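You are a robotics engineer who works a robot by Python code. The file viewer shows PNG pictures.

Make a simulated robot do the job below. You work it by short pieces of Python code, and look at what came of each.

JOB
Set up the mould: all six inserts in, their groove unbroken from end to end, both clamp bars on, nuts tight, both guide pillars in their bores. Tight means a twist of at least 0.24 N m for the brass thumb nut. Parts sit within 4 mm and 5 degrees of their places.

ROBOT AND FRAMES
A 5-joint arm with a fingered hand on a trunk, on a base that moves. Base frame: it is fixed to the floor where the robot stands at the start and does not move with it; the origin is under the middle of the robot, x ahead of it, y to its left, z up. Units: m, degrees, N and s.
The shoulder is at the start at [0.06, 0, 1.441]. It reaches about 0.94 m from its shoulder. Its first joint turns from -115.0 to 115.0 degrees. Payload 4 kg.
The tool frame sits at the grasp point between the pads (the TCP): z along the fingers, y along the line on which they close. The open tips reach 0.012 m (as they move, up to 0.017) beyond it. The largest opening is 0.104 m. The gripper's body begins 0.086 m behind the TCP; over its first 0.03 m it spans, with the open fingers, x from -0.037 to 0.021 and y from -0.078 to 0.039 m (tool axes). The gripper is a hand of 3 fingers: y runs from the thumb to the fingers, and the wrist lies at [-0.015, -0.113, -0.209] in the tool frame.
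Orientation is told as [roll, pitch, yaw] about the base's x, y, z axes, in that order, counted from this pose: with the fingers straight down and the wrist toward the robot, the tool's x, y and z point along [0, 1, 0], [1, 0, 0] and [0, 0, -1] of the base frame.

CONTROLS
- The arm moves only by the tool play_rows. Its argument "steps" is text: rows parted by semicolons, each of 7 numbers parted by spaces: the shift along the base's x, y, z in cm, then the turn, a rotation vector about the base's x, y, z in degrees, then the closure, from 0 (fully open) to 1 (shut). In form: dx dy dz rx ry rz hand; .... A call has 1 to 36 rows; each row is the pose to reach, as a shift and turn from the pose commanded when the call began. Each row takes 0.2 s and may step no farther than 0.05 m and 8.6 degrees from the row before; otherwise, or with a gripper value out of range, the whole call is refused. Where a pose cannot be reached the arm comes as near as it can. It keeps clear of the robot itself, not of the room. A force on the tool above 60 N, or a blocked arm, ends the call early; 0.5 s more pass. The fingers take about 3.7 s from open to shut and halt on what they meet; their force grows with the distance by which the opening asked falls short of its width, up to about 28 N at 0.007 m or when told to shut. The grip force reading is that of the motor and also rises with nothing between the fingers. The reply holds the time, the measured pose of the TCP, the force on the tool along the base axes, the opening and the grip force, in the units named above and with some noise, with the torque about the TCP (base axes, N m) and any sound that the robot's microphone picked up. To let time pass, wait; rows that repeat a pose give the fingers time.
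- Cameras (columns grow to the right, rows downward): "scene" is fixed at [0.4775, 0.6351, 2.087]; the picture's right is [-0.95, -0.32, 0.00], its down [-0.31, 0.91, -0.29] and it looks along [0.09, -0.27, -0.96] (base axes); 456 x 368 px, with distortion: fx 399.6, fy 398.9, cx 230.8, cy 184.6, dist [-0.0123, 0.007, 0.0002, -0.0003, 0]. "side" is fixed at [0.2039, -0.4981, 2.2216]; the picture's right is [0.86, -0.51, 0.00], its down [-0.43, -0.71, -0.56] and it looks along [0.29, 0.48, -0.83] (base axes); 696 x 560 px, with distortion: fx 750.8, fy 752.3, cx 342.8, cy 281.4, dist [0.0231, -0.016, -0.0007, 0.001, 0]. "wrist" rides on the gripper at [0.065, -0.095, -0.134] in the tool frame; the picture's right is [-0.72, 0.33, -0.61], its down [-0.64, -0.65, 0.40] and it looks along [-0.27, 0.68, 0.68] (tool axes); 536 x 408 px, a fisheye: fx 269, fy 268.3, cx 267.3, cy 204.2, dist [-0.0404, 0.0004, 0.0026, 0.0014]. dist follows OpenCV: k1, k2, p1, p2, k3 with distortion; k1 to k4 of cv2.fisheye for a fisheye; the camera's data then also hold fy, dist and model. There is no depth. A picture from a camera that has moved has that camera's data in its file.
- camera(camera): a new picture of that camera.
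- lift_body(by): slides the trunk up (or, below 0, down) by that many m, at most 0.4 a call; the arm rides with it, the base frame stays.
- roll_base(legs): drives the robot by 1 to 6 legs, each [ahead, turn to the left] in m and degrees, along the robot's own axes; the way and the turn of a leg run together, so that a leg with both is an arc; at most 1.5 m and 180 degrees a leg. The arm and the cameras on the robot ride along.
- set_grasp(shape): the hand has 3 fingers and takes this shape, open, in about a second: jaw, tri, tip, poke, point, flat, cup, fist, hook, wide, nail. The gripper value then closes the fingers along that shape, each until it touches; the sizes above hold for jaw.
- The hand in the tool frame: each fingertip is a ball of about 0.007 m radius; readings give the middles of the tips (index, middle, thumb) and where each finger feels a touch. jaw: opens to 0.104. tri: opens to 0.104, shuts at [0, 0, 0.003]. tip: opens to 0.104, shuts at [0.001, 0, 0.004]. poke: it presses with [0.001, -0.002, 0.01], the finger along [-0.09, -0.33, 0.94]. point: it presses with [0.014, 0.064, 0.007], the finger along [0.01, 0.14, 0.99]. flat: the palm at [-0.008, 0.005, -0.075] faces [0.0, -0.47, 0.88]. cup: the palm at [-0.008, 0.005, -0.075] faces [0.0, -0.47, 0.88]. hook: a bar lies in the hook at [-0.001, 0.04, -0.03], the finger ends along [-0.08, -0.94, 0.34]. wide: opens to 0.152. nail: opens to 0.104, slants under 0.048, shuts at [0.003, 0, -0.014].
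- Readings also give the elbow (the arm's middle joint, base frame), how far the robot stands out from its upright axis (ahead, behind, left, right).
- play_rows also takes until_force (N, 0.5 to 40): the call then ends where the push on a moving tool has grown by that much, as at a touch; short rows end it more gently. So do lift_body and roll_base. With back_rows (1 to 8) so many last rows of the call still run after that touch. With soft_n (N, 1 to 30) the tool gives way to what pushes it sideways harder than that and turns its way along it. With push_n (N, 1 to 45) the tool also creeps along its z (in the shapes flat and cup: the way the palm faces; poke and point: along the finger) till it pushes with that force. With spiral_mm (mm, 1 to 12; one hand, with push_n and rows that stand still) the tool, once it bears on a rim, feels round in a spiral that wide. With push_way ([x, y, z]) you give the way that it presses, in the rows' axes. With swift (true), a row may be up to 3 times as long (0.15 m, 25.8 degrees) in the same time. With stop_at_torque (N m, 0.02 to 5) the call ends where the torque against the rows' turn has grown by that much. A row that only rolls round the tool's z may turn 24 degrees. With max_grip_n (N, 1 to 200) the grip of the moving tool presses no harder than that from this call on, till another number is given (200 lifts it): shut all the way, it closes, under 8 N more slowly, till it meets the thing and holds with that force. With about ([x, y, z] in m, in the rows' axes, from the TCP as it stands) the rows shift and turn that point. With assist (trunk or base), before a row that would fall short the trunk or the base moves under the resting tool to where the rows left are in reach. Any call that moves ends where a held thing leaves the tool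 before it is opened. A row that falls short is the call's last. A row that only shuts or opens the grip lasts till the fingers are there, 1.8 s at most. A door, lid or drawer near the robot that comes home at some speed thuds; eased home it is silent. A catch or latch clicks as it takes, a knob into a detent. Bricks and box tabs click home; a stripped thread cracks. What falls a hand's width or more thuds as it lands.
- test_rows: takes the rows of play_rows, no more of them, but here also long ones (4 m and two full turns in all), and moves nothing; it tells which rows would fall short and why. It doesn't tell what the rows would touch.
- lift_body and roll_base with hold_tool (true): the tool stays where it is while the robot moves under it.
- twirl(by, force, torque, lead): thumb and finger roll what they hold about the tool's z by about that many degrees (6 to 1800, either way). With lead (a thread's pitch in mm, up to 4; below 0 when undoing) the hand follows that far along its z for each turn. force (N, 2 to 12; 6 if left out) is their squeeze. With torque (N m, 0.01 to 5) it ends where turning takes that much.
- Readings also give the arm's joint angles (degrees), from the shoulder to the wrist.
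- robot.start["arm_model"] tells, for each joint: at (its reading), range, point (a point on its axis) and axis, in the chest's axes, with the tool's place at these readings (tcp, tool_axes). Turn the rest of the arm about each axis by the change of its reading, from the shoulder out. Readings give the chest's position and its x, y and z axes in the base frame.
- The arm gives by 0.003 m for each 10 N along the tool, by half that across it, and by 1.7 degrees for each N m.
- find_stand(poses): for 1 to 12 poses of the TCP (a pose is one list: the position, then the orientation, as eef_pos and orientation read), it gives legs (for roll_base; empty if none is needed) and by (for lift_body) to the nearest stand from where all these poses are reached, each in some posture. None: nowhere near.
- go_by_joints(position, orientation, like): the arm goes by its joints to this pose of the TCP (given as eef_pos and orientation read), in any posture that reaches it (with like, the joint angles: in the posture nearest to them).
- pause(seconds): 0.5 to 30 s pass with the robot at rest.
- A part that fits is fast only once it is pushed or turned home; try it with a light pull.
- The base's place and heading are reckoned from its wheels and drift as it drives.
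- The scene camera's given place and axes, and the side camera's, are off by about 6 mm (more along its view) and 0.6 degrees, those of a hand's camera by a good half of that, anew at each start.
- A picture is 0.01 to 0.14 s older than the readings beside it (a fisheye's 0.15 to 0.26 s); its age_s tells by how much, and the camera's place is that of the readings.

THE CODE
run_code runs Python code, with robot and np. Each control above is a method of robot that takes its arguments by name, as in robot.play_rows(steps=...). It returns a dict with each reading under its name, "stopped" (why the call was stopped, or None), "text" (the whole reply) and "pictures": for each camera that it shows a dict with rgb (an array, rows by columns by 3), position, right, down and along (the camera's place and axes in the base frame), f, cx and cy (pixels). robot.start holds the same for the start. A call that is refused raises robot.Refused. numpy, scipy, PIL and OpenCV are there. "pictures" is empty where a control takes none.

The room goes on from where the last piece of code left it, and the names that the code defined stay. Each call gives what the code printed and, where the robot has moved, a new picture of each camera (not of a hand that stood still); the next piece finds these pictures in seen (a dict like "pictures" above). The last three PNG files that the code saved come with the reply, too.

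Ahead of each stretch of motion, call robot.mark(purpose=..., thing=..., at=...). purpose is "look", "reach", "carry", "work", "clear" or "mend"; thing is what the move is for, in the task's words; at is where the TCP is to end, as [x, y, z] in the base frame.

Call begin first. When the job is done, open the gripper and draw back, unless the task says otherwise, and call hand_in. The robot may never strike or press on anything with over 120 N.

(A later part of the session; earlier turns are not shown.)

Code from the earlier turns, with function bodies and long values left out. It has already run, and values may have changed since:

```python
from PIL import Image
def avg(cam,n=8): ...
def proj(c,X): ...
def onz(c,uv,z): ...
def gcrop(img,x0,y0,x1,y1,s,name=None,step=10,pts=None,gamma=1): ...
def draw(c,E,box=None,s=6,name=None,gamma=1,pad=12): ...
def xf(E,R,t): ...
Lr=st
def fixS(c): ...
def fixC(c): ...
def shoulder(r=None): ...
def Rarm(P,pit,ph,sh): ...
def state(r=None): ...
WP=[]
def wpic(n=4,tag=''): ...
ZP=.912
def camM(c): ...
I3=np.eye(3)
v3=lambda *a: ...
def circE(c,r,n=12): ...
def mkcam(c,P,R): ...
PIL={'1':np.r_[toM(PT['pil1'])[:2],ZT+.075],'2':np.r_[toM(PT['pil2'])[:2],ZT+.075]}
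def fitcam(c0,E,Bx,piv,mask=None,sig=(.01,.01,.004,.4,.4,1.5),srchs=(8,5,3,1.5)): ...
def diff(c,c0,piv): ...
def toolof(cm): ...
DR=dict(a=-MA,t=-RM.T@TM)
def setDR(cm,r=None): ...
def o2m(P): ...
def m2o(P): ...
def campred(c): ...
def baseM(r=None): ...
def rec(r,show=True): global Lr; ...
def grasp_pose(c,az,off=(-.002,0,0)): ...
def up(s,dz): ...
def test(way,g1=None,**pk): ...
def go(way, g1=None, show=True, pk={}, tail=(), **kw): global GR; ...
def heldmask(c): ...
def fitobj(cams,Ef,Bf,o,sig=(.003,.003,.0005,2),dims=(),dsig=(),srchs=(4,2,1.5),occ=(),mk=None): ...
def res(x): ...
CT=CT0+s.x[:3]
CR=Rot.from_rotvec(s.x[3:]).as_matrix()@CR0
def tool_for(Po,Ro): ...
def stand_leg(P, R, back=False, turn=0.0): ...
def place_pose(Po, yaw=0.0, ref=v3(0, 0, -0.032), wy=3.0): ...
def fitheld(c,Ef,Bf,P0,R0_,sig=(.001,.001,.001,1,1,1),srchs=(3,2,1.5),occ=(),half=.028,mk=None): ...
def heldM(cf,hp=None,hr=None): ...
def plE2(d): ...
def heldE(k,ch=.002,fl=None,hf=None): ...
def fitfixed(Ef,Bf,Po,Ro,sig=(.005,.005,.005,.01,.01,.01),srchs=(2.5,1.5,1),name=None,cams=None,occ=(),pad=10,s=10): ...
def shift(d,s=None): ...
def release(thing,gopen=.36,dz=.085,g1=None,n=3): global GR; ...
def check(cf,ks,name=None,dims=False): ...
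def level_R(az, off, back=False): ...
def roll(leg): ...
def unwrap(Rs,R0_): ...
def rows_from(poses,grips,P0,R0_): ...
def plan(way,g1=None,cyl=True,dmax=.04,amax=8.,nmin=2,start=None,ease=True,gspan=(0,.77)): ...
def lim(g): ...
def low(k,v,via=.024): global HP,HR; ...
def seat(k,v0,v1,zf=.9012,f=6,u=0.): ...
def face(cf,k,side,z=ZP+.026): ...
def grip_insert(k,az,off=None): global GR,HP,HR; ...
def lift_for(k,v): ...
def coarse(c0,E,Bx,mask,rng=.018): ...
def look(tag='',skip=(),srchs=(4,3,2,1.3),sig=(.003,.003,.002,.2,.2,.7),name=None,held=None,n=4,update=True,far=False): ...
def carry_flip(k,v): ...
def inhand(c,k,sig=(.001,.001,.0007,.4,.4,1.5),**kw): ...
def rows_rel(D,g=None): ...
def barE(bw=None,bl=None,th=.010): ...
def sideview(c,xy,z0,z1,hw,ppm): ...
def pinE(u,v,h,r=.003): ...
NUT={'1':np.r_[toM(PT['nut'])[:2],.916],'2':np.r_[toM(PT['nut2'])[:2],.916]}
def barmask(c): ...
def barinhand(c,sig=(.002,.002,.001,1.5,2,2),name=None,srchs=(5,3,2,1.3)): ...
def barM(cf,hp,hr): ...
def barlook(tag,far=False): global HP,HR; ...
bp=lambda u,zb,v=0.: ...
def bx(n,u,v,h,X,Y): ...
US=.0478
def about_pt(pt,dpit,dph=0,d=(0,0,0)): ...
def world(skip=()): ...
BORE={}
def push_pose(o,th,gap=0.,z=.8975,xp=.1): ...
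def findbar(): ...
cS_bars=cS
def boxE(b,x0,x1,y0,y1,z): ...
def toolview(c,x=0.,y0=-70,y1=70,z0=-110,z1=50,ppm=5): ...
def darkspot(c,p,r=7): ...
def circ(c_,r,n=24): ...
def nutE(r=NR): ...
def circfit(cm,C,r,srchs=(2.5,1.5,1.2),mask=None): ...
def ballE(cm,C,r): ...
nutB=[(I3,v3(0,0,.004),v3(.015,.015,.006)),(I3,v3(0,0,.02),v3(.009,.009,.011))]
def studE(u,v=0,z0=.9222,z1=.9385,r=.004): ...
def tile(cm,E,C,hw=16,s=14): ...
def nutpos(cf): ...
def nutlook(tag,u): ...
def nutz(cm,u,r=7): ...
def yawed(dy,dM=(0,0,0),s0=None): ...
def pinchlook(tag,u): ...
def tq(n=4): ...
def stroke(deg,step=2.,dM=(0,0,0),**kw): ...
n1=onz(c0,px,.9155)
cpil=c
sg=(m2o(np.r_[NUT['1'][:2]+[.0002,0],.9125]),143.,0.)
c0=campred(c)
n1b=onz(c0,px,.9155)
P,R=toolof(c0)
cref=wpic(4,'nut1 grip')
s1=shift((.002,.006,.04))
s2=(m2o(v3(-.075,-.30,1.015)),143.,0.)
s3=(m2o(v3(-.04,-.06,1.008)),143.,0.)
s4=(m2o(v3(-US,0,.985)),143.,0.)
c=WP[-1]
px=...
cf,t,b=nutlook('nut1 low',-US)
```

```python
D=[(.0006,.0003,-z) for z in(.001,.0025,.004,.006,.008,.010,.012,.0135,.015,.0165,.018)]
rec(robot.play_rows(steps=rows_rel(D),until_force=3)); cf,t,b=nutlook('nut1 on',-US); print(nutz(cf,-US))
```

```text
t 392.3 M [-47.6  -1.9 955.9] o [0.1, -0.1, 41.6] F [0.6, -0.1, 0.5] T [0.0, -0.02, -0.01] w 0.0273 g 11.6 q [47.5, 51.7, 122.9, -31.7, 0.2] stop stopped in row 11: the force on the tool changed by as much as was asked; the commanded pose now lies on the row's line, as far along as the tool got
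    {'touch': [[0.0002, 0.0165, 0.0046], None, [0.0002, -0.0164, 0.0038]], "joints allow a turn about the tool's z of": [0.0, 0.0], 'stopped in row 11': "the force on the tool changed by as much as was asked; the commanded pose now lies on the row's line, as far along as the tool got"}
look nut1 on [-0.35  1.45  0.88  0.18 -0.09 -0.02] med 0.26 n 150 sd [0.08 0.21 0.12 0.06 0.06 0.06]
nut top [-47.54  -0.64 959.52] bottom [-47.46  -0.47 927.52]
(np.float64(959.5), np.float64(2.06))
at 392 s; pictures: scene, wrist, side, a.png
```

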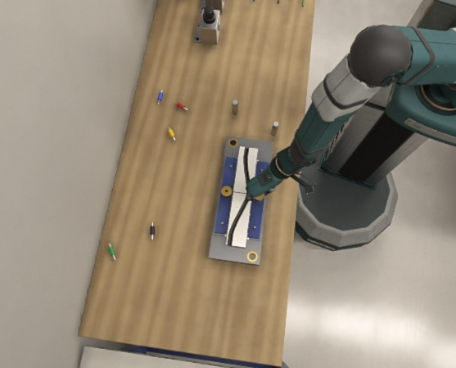

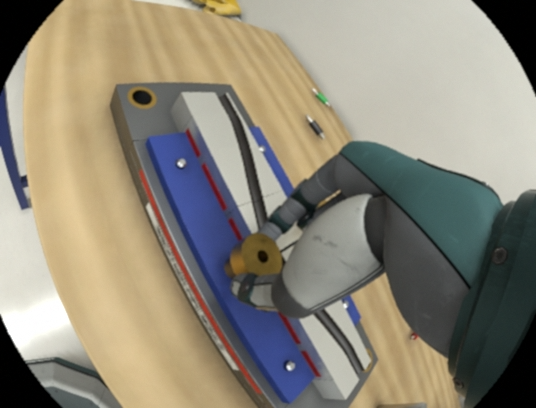

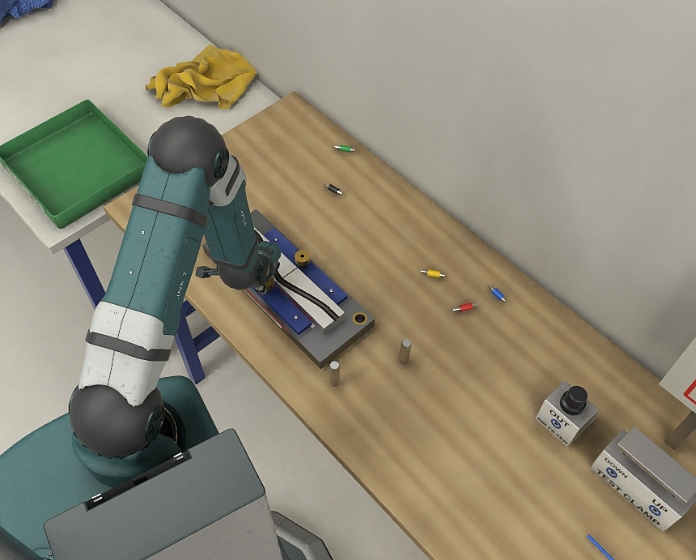

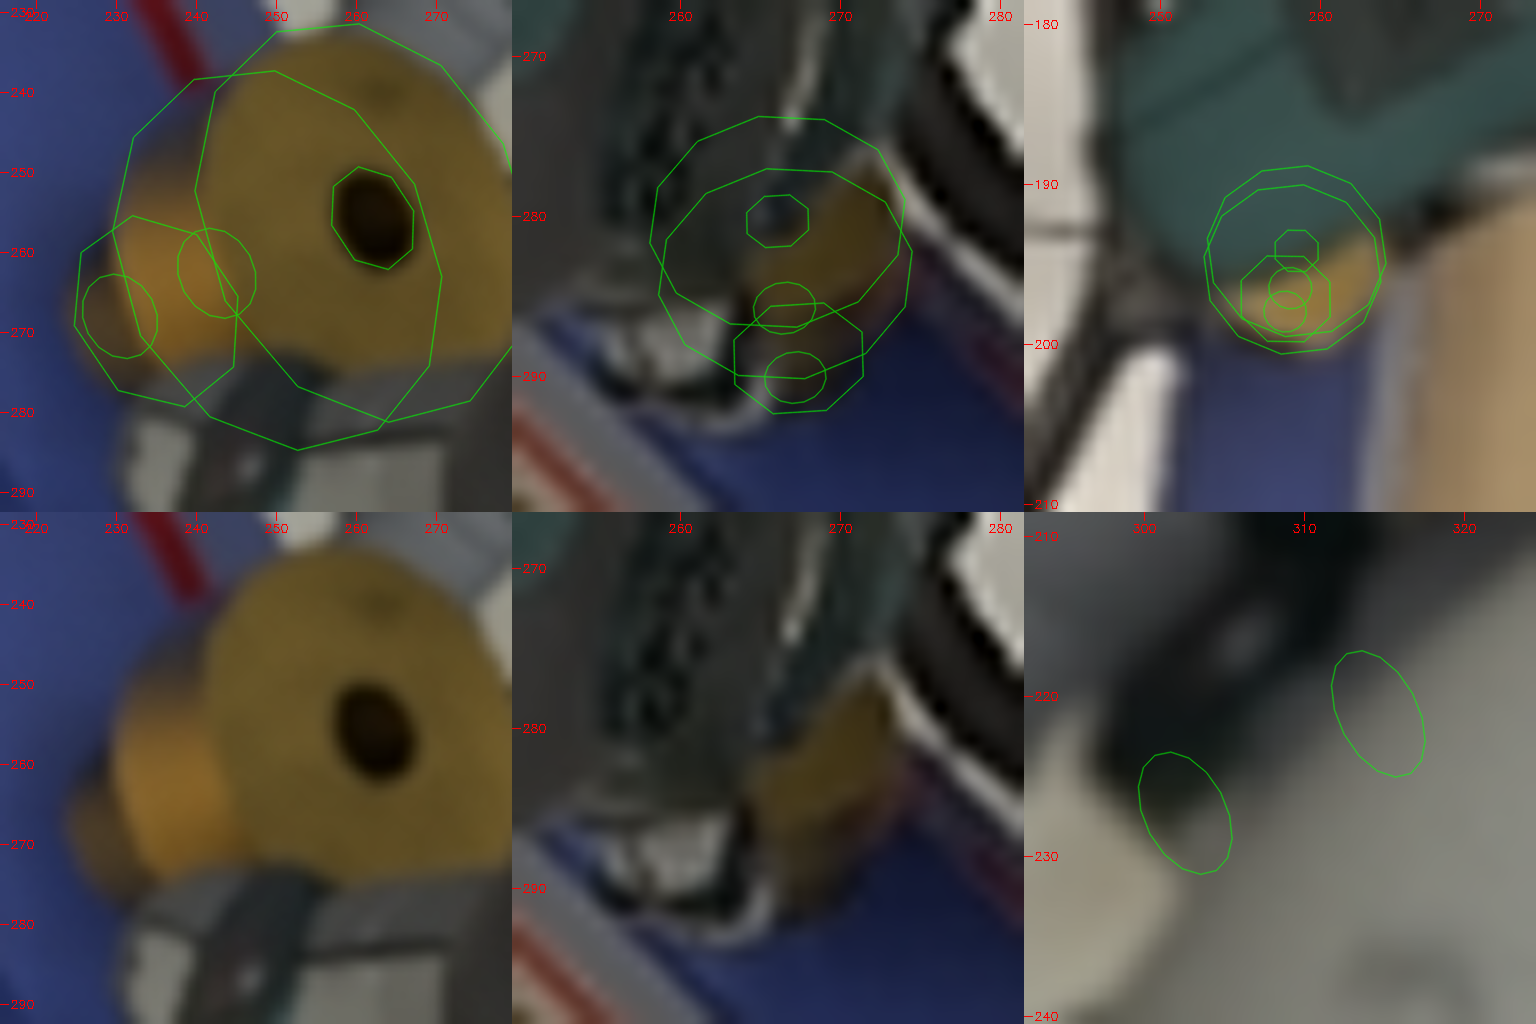

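```python
robot.mark(purpose='work',thing='second brass thumb nut',at=(np.array(Lr['eef_pos'])-[0,0,.005]).tolist())
r=rec(robot.twirl(by=1300,force=8,torque=.15,lead=1.25)); print(Lr['fingertips'])
PT=v3(0,-.0003,.0033); cf,X=pinchlook('nut1 tw',-US)
```

```text
t 450.1 M [-47.9   1.3 950. ] o [0.0, -0.2, 41.8] F [0.2, 0.2, 3.4] T [-0.05, 0.05, -0.01] w 0.028 g 9.1 q [47.4, 53.0, 122.2, -32.4, -0.1] stop the wrist has no room to roll
    {'mean force': [-0.15, -0.3, 4.19], 'touch': [[-0.0001, 0.0157, 0.0028], None, [0.0002, -0.0156, 0.002]], 'fingers rolled': 1151.0, 'strokes': 27}
[[0.0005, 0.0205, 0.0028], [-0.0085, -0.0033, -0.0596], [-0.0002, -0.0213, 0.0033]]
look nut1 tw [-0.2  -1.58 -0.84  0.14 -0.03  0.13] med 0.31 n 144 sd [0.1  0.26 0.16 0.06 0.07 0.06]
pinch centre [-48.38  -0.42 945.87] az 29.9 nut top (np.float64(954.8), np.float64(2.22))
at 450 s; pictures: scene, wrist, side, a.png
```

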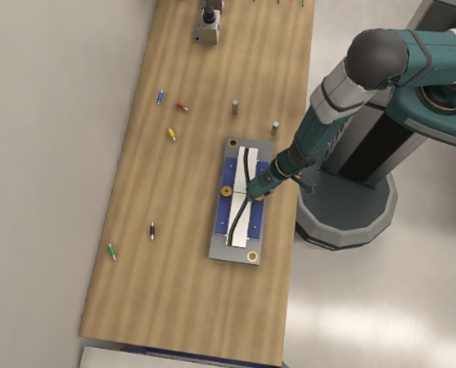

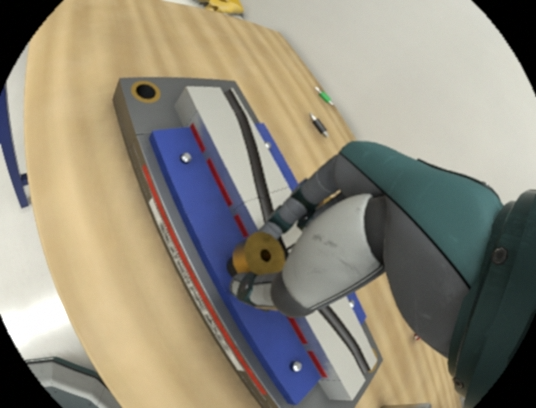

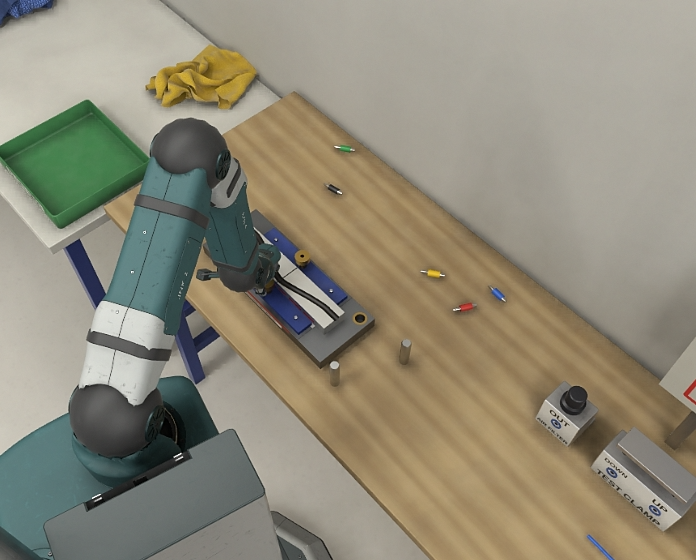

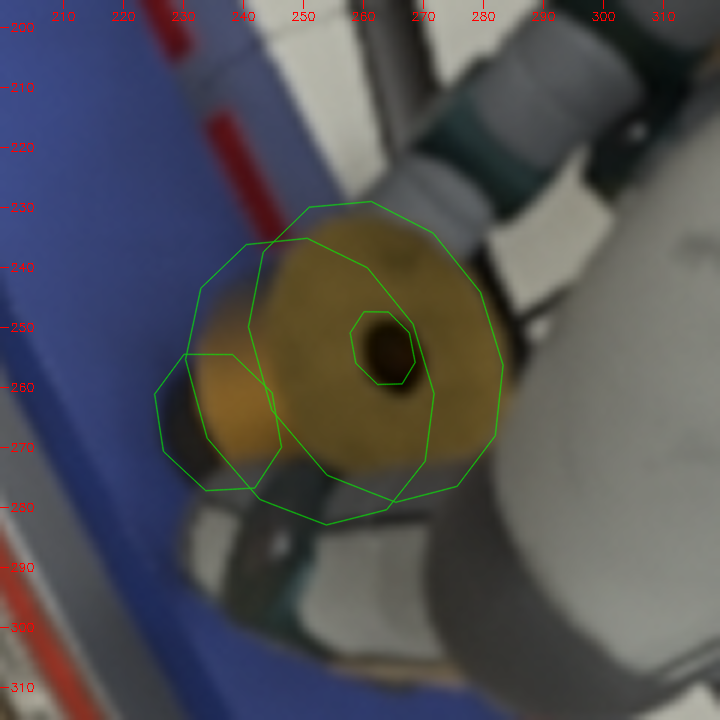

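```python
PT=v3(-.0015,-.001,.0033); P,R=toolof(cf); X=P+R@PT; tgt=v3(-.0482,-.0006,.9487); print(X,tgt-X)
GR=.58; s,poses,g=plan([yawed(22,tgt-X)],.3,amax=7,gspan=(0,.2))
rec(robot.play_rows(steps='0 0 0 0 0 0 0.58;'+s,max_grip_n=200))
rec(robot.set_grasp(shape='jaw')); GR=0.; print(Lr['fingertips'])
cf,X=pinchlook('nut1 wind',-US); px=darkspot(cf,proj(cf,v3(-US,0,.9545)[None])[0]); print(onz(cf,px,.9545)*1000)
```

```text
[-0.0482 -0.0021  0.9459] [0.     0.0015 0.0028]
t 452.9 M [-51.1   0.5 951.4] o [-15.6, 0.2, 63.6] F [-0.9, -0.1, -0.3] T [0.02, 0.03, 0.0] w 0.0757 g 0.0 q [45.2, 52.9, 123.4, -35.9, -24.8] stop None
    {"joints allow a turn about the tool's z of": [0.0, 0.0]}
t 453.8 M [-51.3   0.4 951.3] o [-15.6, 0.1, 63.6] F [0.4, 0.2, -0.7] T [-0.02, 0.0, 0.0] w 0.0935 g 0.1 q [45.2, 53.0, 123.4, -36.0, -24.8] stop None
[[0.0057, 0.056, 0.0038], [-0.011, 0.0508, 0.0044], [0.0004, -0.0591, 0.0022]]
look nut1 wind [-0.9   0.02  2.33  0.19  0.26 -0.18] med 0.17 n 109 sd [0.18 0.42 0.23 0.07 0.1  0.08]
pinch centre [-50.97  -1.83 950.82] az 51.5 nut top (np.float64(954.8), np.float64(3.6))
[-47.2897  -1.7867 954.5   ]
at 455 s; pictures: scene, wrist, side, a.png
```

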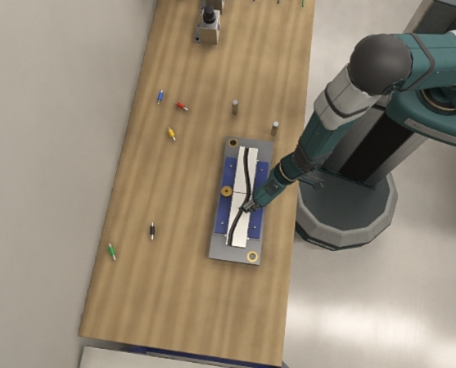

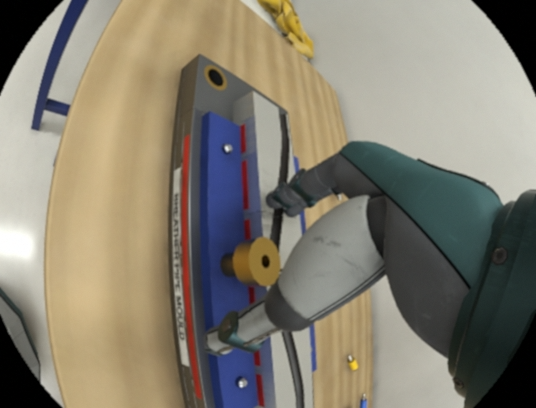

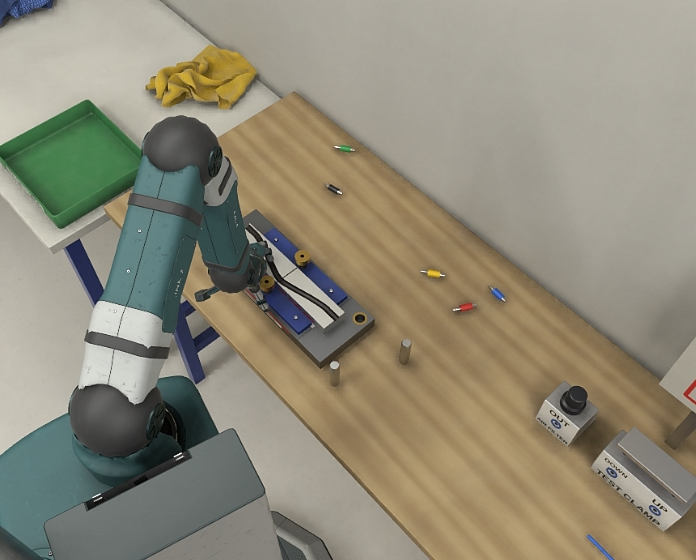

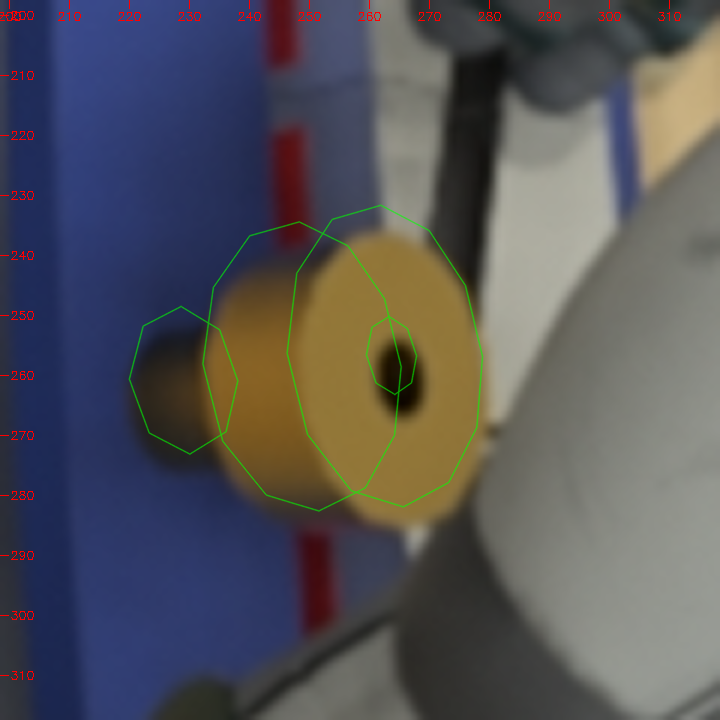

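```python
for w in WP:
    if w['tag'] in('wind','re','re2','jaw','nut1 tw','nut1 wind','nut2 tw1'):
        f_=w['fit']; u=-US if 'nut1' in w['tag'] else US; z=.9573 if w['tag']=='nut2 tw1' else .9545
        px=darkspot(f_,proj(f_,v3(u,0,z)[None])[0]); C=onz(f_,px,z); p,inf=circfit(f_,C,.0157); P,R=toolof(f_)
        print(w['tag'],(C*1000).round(1),(p*1000).round(2),'%.2f'%inf['med'],'axis 6 mm under top, in tool',((C-[0,0,.006]-P)@R*1000).round(1))
cS=camM(fixS(avg('side',8))); P,R=toolof(cf); r=robot.camera(camera='wrist')
E=sum([ballE(cS,P+R@np.array(t),.007) for t in Lr['fingertips']],[])+xf(nutE(),I3,v3(-US,0,.9545))+xf(nutE(),I3,v3(US,0,.9545))
draw(cS,E,box=(235,235,325,320),s=10,name='c.png')
```

```text
nut2 tw1 [ 48.1   0.7 957.3] [47.91  0.57 15.89] 0.12 axis 6 mm under top, in tool [ 0.5 -0.3  4.8]
wind [ 47.9  -0.1 954.5] [48.12 -0.02 15.89] 0.12 axis 6 mm under top, in tool [-0.3  0.3  5.2]
re [ 47.9  -0.1 954.5] [47.66 -0.17 15.97] 0.13 axis 6 mm under top, in tool [ 0.3  5.3 20.2]
re2 [ 47.9  -0.1 954.5] [48.02 -0.19 15.92] 0.20 axis 6 mm under top, in tool [ 1.1 -0.5  3.2]
jaw [ 47.9   0.  954.5] [47.74 -0.08 15.93] 0.14 axis 6 mm under top, in tool [ 1.  -0.8  3.3]
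nut1 tw [-47.7  -0.9 954.5] [-47.34  -1.38  16.07] 0.21 axis 6 mm under top, in tool [-0.8  0.   0.7]
nut1 wind [-47.3  -1.8 954.5] [-47.1   -2.16  16.21] 0.13 axis 6 mm under top, in tool [-3.6  1.3  6.3]
at 460 s; pictures: c.png
```

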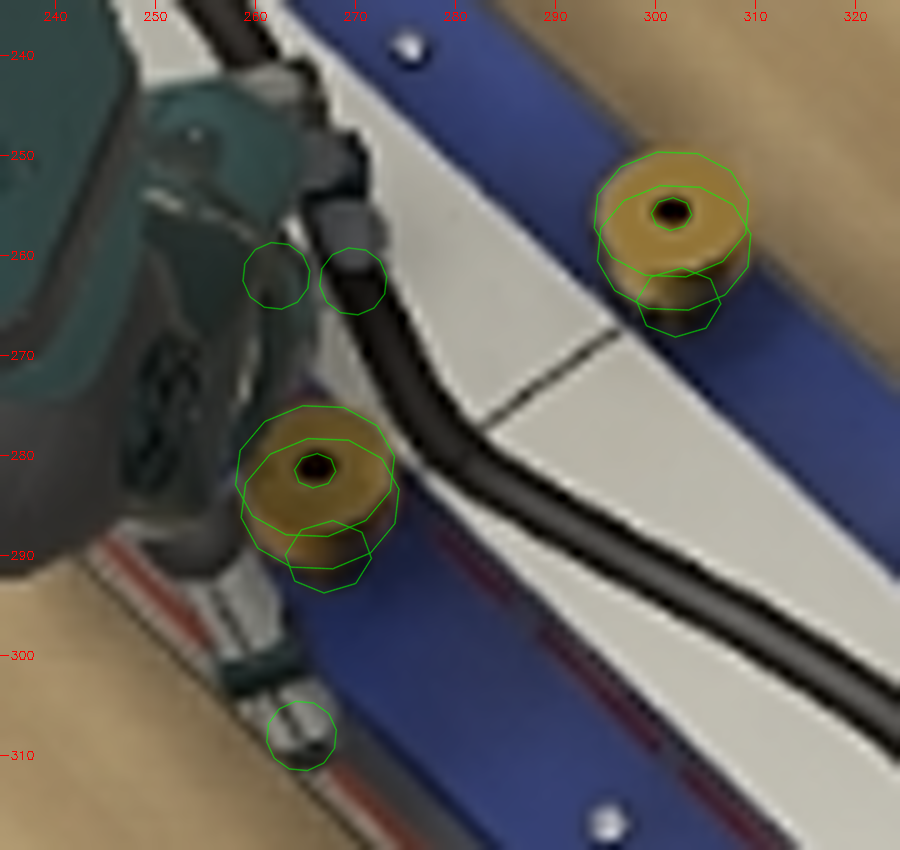

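```python
dM=R@v3(-.0018,.001,.0015)
rec(robot.play_rows(steps=rows_rel([dM]*3,[.3,.6,1.]))); GR=1.; print(Lr['fingertips'])
assert Lr['grasp_force']>20 and None not in Lr['touch'] and np.linalg.norm(Lr['force'])<6
stroke(-40,dM=(0,0,0),stop_at_torque=.31); tq(3)
```

```text
t 465.3 M [-49.7  -2.5 951.4] o [-15.5, 0.3, 63.5] F [-0.4, -3.9, -0.5] T [0.0, 0.02, 0.01] w 0.0253 g 27.6 q [45.4, 53.2, 123.0, -35.7, -25.0] stop None
    {'mean force': [0.17, -1.2, -0.01], 'touch': [[0.0046, 0.0147, 0.0029], [-0.0094, 0.0127, 0.0034], [-0.0001, -0.0164, 0.0021]], "joints allow a turn about the tool's z of": [0.0, 0.0]}
[[0.0056, 0.0185, 0.0034], [-0.0117, 0.016, 0.0048], [-0.0009, -0.0212, 0.0016]]
t 469.3 M [-49.3   0.9 951.6] o [0.1, -0.3, 41.9] F [1.9, -3.9, 0.2] T [-0.03, -0.08, 0.29] w 0.0209 g 27.8 q [47.2, 52.9, 122.1, -32.3, 0.1] stop stopped in row 12: the torque grew by the amount asked; the commanded pose is now the measured one
    {'touch': [[0.0052, 0.0121, 0.0021], [-0.0104, 0.0118, 0.0043], [-0.0006, -0.0166, 0.0022]], "joints allow a turn about the tool's z of": [0.0, 0.0], 'stopped in row 12': 'the torque grew by the amount asked; the commanded pose is now the measured one'}
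[[0.0074, 0.016, 0.0027], [-0.0117, 0.016, 0.0048], [-0.0008, -0.0224, 0.0026]]
[0.29 0.34 0.32] [-0.0567 -0.0633  0.3167] [1.31, -3.93, -0.13]
at 471 s; pictures: scene, wrist, side
```

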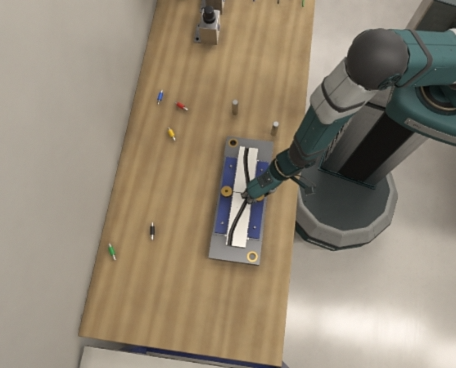

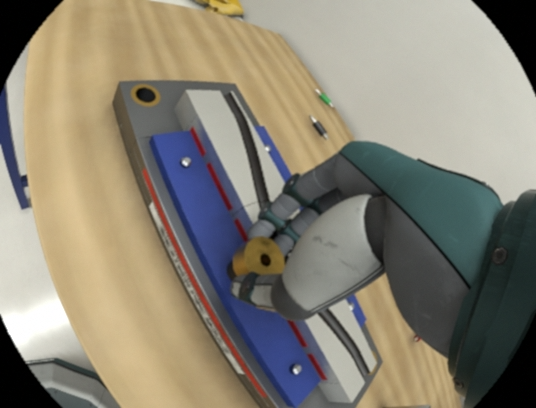

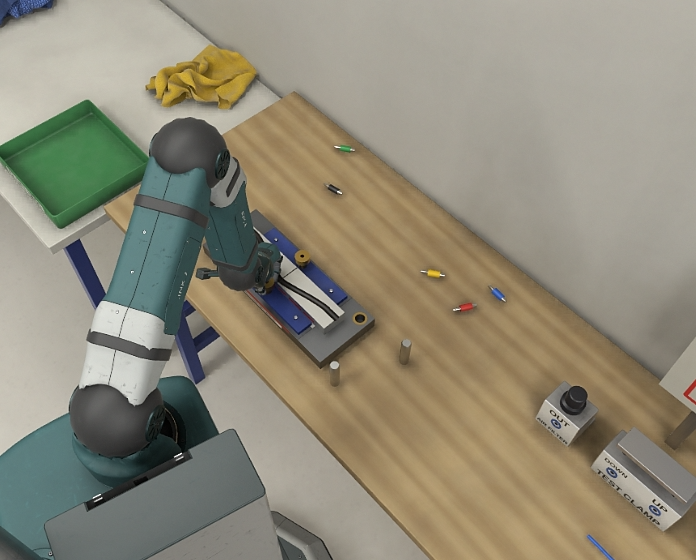

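```python
DR['t']=DR['t']+v3(.0005,.0012,-.0012)
s0=state(); s1=up(s0,.028); s2=(m2o(v3(.02,-.17,1.0)),143.,0.)
OFF=v3(-.002,0,0)
def over(C,off=OFF):
    P=m2o(C)
    for i in range(2): P=m2o(C)-Rarm(P,143.,0.,shoulder())@off
    return P,143.,0.
s3=over(np.r_[PIL['2'][:2],.98]); assert test([s1,s2,s3])
robot.mark(purpose='clear',thing='second brass thumb nut',at=s1[0].tolist())
rec(robot.play_rows(steps='0 0 0 0 0 0 0.58')); GR=.58; NUT['1']=v3(-US,0,.9545)
robot.mark(purpose='reach',thing='guide pillar',at=m2o(np.r_[PIL['2'][:2],.95]).tolist())
go([s1,s2,s3],pk=dict(dmax=.03)); c=wpic(4,'pil2 hover'); c0=campred(c); print(Lr['fingertips'])
PR,PLn=.0098,.074
def pilE(): return circE(v3(0,0,0),.0087,12)+circE(v3(0,0,-PLn),PR,12)
draw(c0,xf(pilE(),I3,PIL['2'])+xf(pilE(),I3,PIL['1'])+world()[0],box=(0,0,420,408),s=2,name='a.png')
```

```text
t 472.4 M [-48.9   2.4 950.4] o [0.1, -0.3, 41.9] F [0.6, 1.0, -0.5] T [0.01, 0.02, -0.01] w 0.0461 g 0.1 q [47.2, 52.9, 122.1, -32.3, 0.1] stop None
    {'mean force': [0.86, -1.52, 0.44], "joints allow a turn about the tool's z of": [0.0, 0.0]}
t 475.9 M [  63.3 -291.9  980.2] o [0.0, 0.2, 5.6] F [0.4, 0.3, 0.2] T [0.0, -0.04, -0.01] w 0.0455 g 0.0 q [83.6, 49.9, 116.1, -22.8, 0.1] stop None
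    {"joints allow a turn about the tool's z of": [0.0, 0.0]}
[[0.0062, 0.0275, 0.004], [-0.0115, 0.0299, 0.0039], [-0.0006, -0.0299, 0.0029]]
at 476 s; pictures: scene, wrist, side, a.png
```

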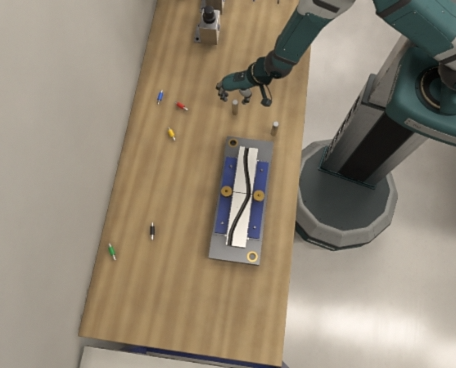

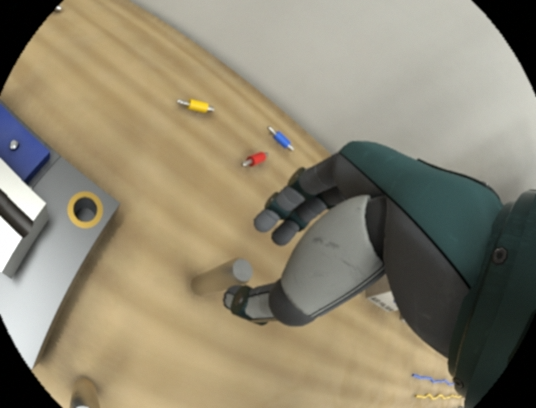

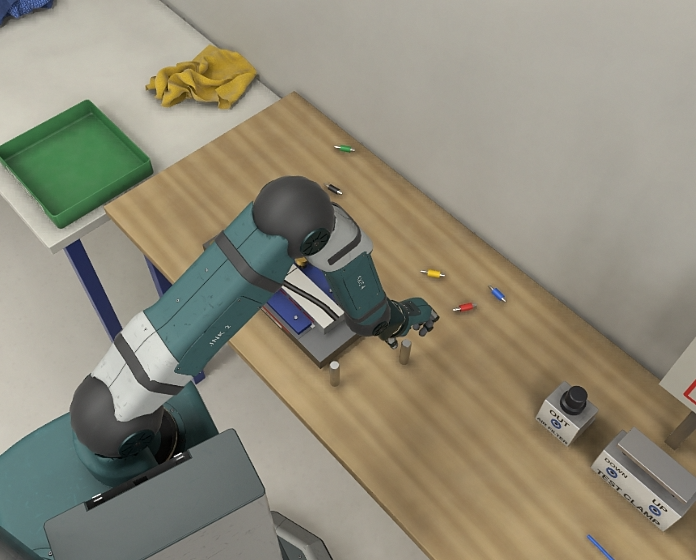

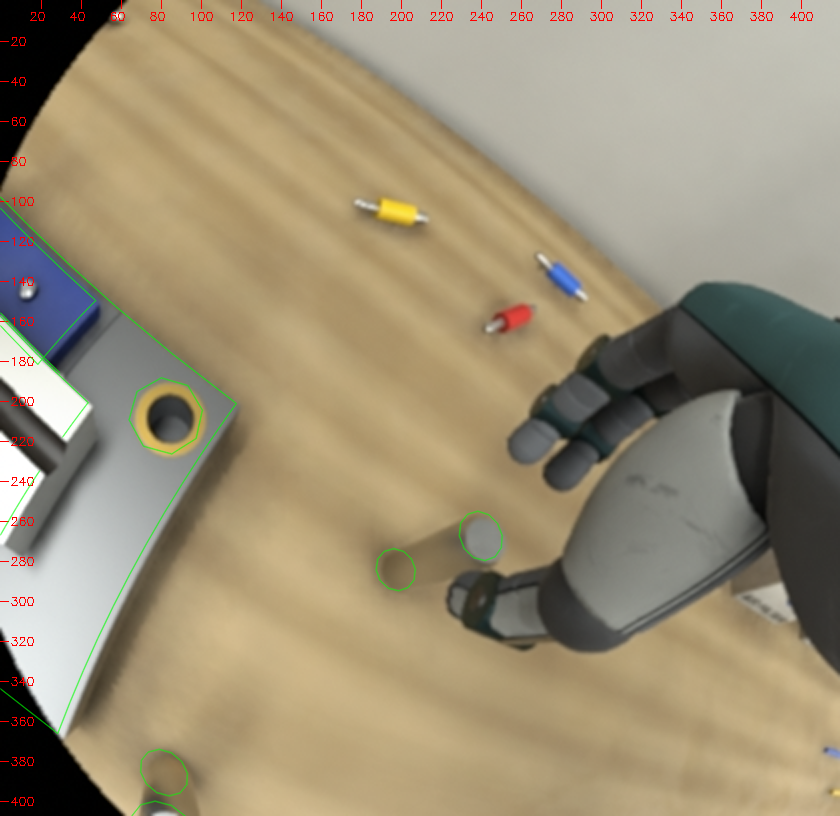

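```python
cf=look('pil2 hov',sig=(.002,.002,.001,.15,.15,.2))
p,inf=circfit(cf,BORE['R'],.0101); print('bore R',p*1000,inf['med']); pr=p
p,inf=circfit(cf,BORE['R'],.015); print('ring R',p*1000,inf['med'])
for w in WP:
    if w['tag'] in('g rel','g rock','nut1 over'):
        p,inf=circfit(w['fit'],BORE['L'],.0101); q,_=circfit(w['fit'],BORE['L'],.015); print('bore L',w['tag'],p*1000,q*1000,inf['med'])
for z in(.956,.957,.958): p,inf=circfit(cf,np.r_[PIL['2'][:2],z],.0087); print('pil2',z,p*1000,inf['med'])
def silE(cm,A,B,r):
    a=(B-A)/np.linalg.norm(B-A); w=cm['position']-A; w-=a*(w@a); D=np.linalg.norm(w); w/=D; n=np.cross(a,w); k=r/D
    return [(A+o,B+o) for o in(r*(k*w+s*np.sqrt(1-k*k)*n) for s in(1,-1))]
C=v3(*circfit(cf,np.r_[PIL['2'][:2],.957],.0087)[0][:2],.957); B0=v3(pr[0],pr[1],ZP)
T=[tile(cf,circ(B0,pr[2])+circ(B0-[0,0,.02],pr[2])+circ(B0-[0,0,.025],pr[2]),B0,24,11),tile(cf,xf(pilE(),I3,C)+silE(cf,C,C-[0,0,PLn],PR),C-[0,0,.035],44,6),tile(cf,[],C-[0,0,.035],44,6)]
Image.fromarray(np.hstack(T)).save('a.png')
Image.fromarray(np.hstack([sideview(cS_bars,PIL[k],870,975,22,8) for k in '12'])).save('b.png')
```

```text
look pil2 hov [-0.58  2.52  0.55 -0.1  -0.01 -0.1 ] med 0.15 n 49 sd [0.28 0.17 0.41 0.13 0.12 0.07]
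bore R [  51.3694 -173.4162   10.1342] 0.08606138728349755
ring R [  51.397  -173.334    15.0644] 0.046581341387966116
bore L g rock [-51.3133 173.6486   9.8896] [-51.3066 173.7134  14.909 ] 0.021750009788332237
bore L g rel [-51.1733 173.4651   9.9698] [-51.1666 173.5459  14.9776] 0.025122044478111262
bore L nut1 over [-51.5116 173.4393  10.1   ] [-51.8469 173.3437  15.1328] None
pil2 0.956 [  62.0031 -293.3022    8.3673] 0.009062279499624737
pil2 0.957 [  61.4718 -292.8181    8.311 ] 0.009072717515217377
pil2 0.958 [  60.7838 -292.5415    8.1963] 0.04279214502409331
at 476 s; pictures: a.png, b.png
```

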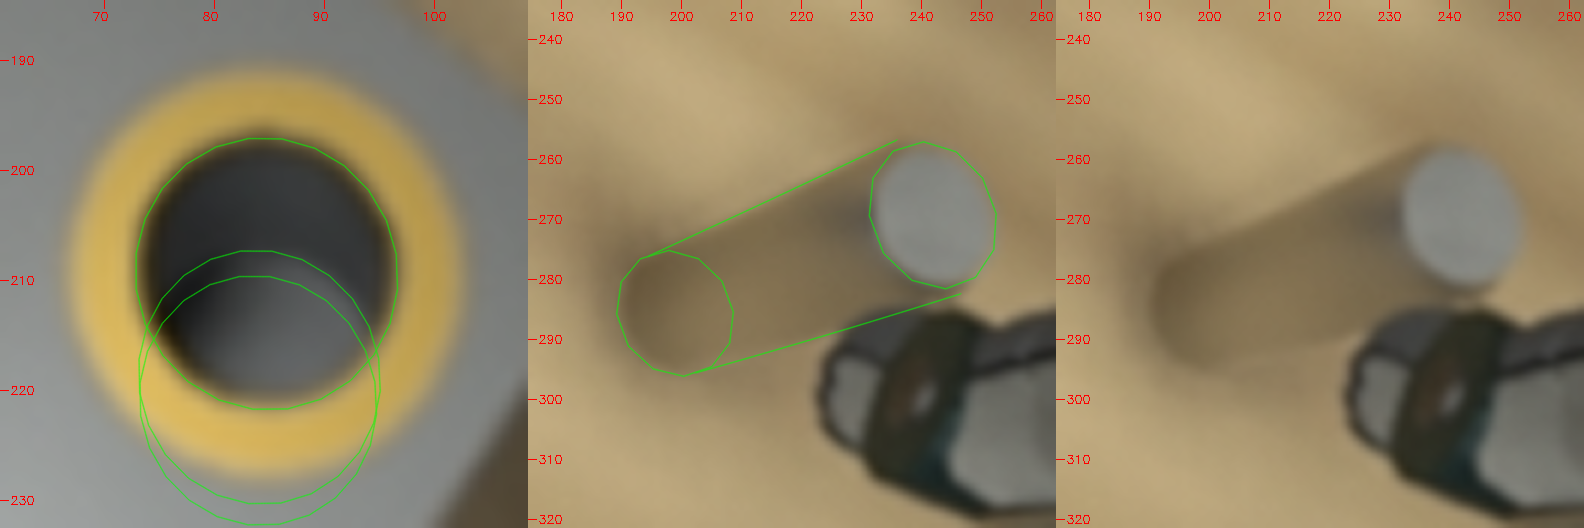

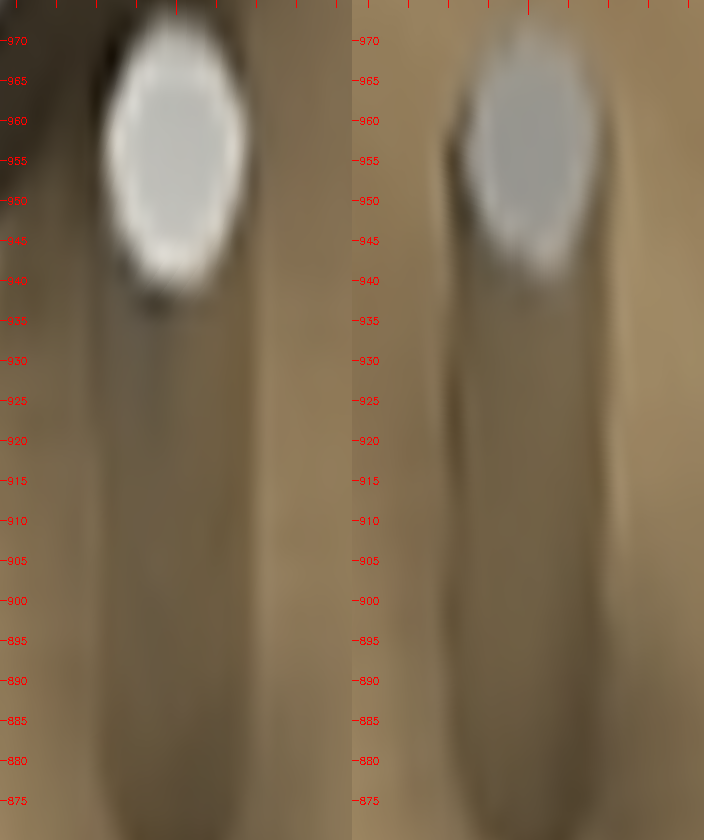

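```python
PR,PLn,PTZ=.0099,.0745,.9568; PIL['2']=v3(.0616,-.2929,PTZ)
def pilE(): return circE(v3(0,0,0),.0084,12)+circE(v3(0,0,-PLn+.0015),PR,12)
go([over(np.r_[PIL['2'][:2],.950])],g1=.66,pk=dict(dmax=.014,gspan=(0,.1))); print(Lr['fingertips'])
cf=look('pil2 at',sig=(.002,.002,.001,.15,.15,.2)); P,R=toolof(cf)
p,inf=circfit(cf,PIL['2'],.0084); C=v3(p[0],p[1],PTZ); print(p*1000,inf['med'],'top in tool',((C-P)@R*1000).round(2))
Image.fromarray(np.hstack([tile(cf,xf(pilE(),I3,C)+silE(cf,C,C-[0,0,PLn],PR),C-[0,0,.025],50,7),tile(cf,[],C-[0,0,.025],50,7)])).save('a.png')
```

```text
t 477.4 M [  61.4 -290.7  950.6] o [0.0, 0.2, 5.5] F [0.0, 0.2, -1.0] T [-0.01, -0.02, 0.01] w 0.0349 g 0.0 q [83.7, 54.8, 113.9, -25.6, 0.0] stop None
    {"joints allow a turn about the tool's z of": [0.0, 0.0]}
[[0.0067, 0.0252, 0.0045], [-0.0107, 0.0254, 0.0038], [0.0004, -0.0261, 0.0031]]
look pil2 at [ 0.26  0.07 -0.9   0.01  0.07  0.03] med 0.10 n 49 sd [0.23 0.11 0.36 0.12 0.11 0.06]
[  61.2187 -292.9453    8.2713] 0.09251657218924263 top in tool [-2.34 -0.18 -7.15]
at 477 s; pictures: scene, wrist, side, a.png
```

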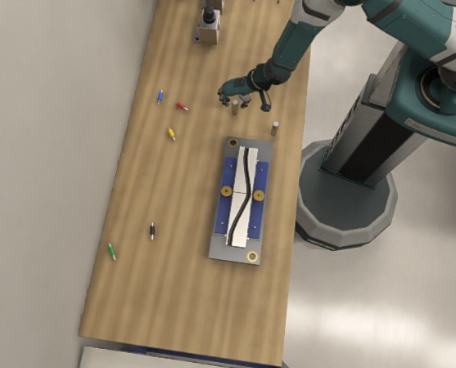

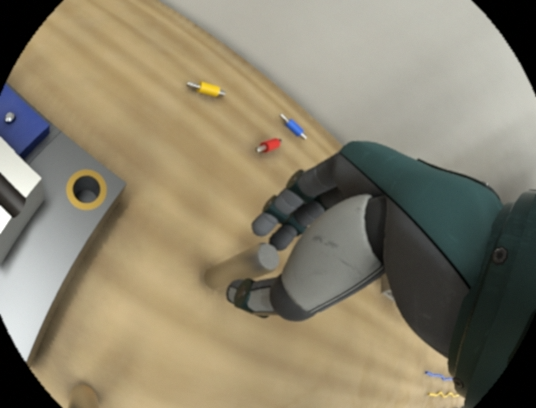

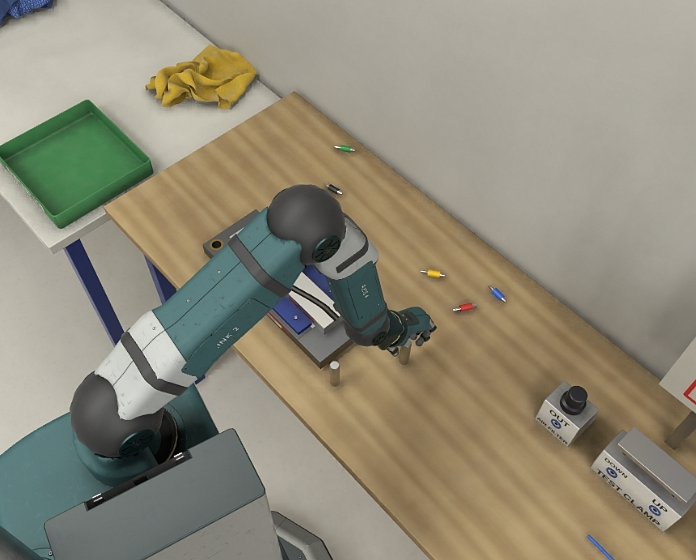

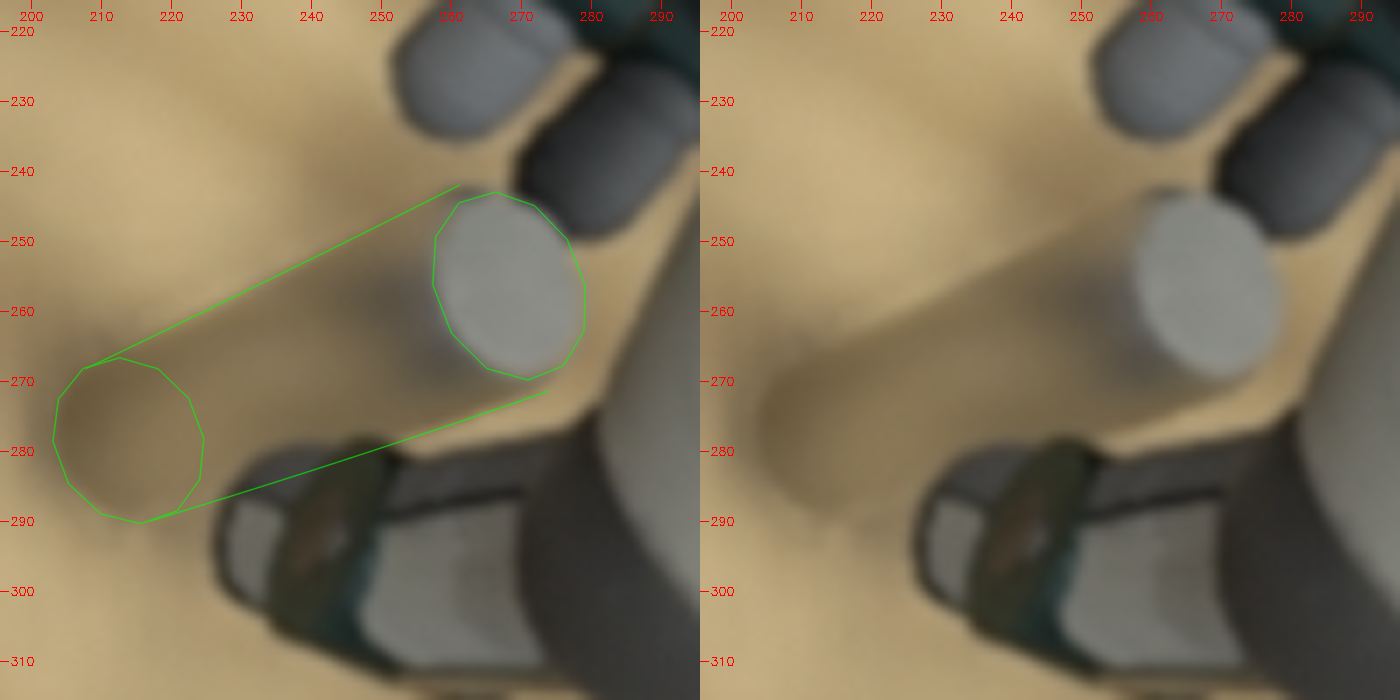

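```python
cpre=WP[-1]
rec(robot.play_rows(steps=rows_rel([R@v3(-.0003,-.0008,0)]*2,[.72,1.]),max_grip_n=14)); GR=1.; print(Lr['fingertips'])
pilB=[(I3,v3(-.002,0,.03),v3(.010,.010,.038))]
cf=look('pil2 grip',sig=(.002,.002,.001,.15,.15,.2),held=pilB); P,R=toolof(cf); cref=WP[-1]
p,inf=circfit(cf,C,.0084); C2=v3(p[0],p[1],PTZ); print(p*1000,inf['med'],'top moved',(C2-C)*1000,'top in tool',((C2-P)@R*1000).round(2),'old foot in tool',((C-[0,0,PLn]-P)@R*1000).round(2))
Image.fromarray(np.hstack([tile(cf,xf(pilE(),I3,C)+silE(cf,C,C-[0,0,PLn],PR),C-[0,0,.025],50,7),tile(cf,[],C-[0,0,.025],50,7)])).save('a.png')
```

```text
t 479.3 M [  61.3 -290.6  949.5] o [0.0, 0.2, 5.5] F [-0.2, 0.5, -0.3] T [0.02, 0.01, -0.02] w 0.0142 g 10.0 q [83.7, 54.8, 114.0, -25.6, 0.0] stop None
    {'touch': [[0.0026, 0.008, 0.0035], [-0.0088, 0.0084, 0.0039], [0.0002, -0.0088, 0.0029]], "joints allow a turn about the tool's z of": [0.0, 0.0]}
[[0.0057, 0.013, 0.003], [-0.0107, 0.0122, 0.0041], [0.0002, -0.0148, 0.0025]]
look pil2 grip [ 0.29  0.03 -0.34 -0.02  0.06  0.  ] med 0.10 n 49 sd [0.22 0.11 0.35 0.12 0.11 0.06]
[  62.1589 -293.2397    8.2979] 0.07397504185421508 top moved [ 0.9402 -0.2944  0.    ] top in tool [-2.62  0.8  -7.69] old foot in tool [-2.39  0.17 66.81]
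at 479 s; pictures: scene, wrist, side, a.png
```

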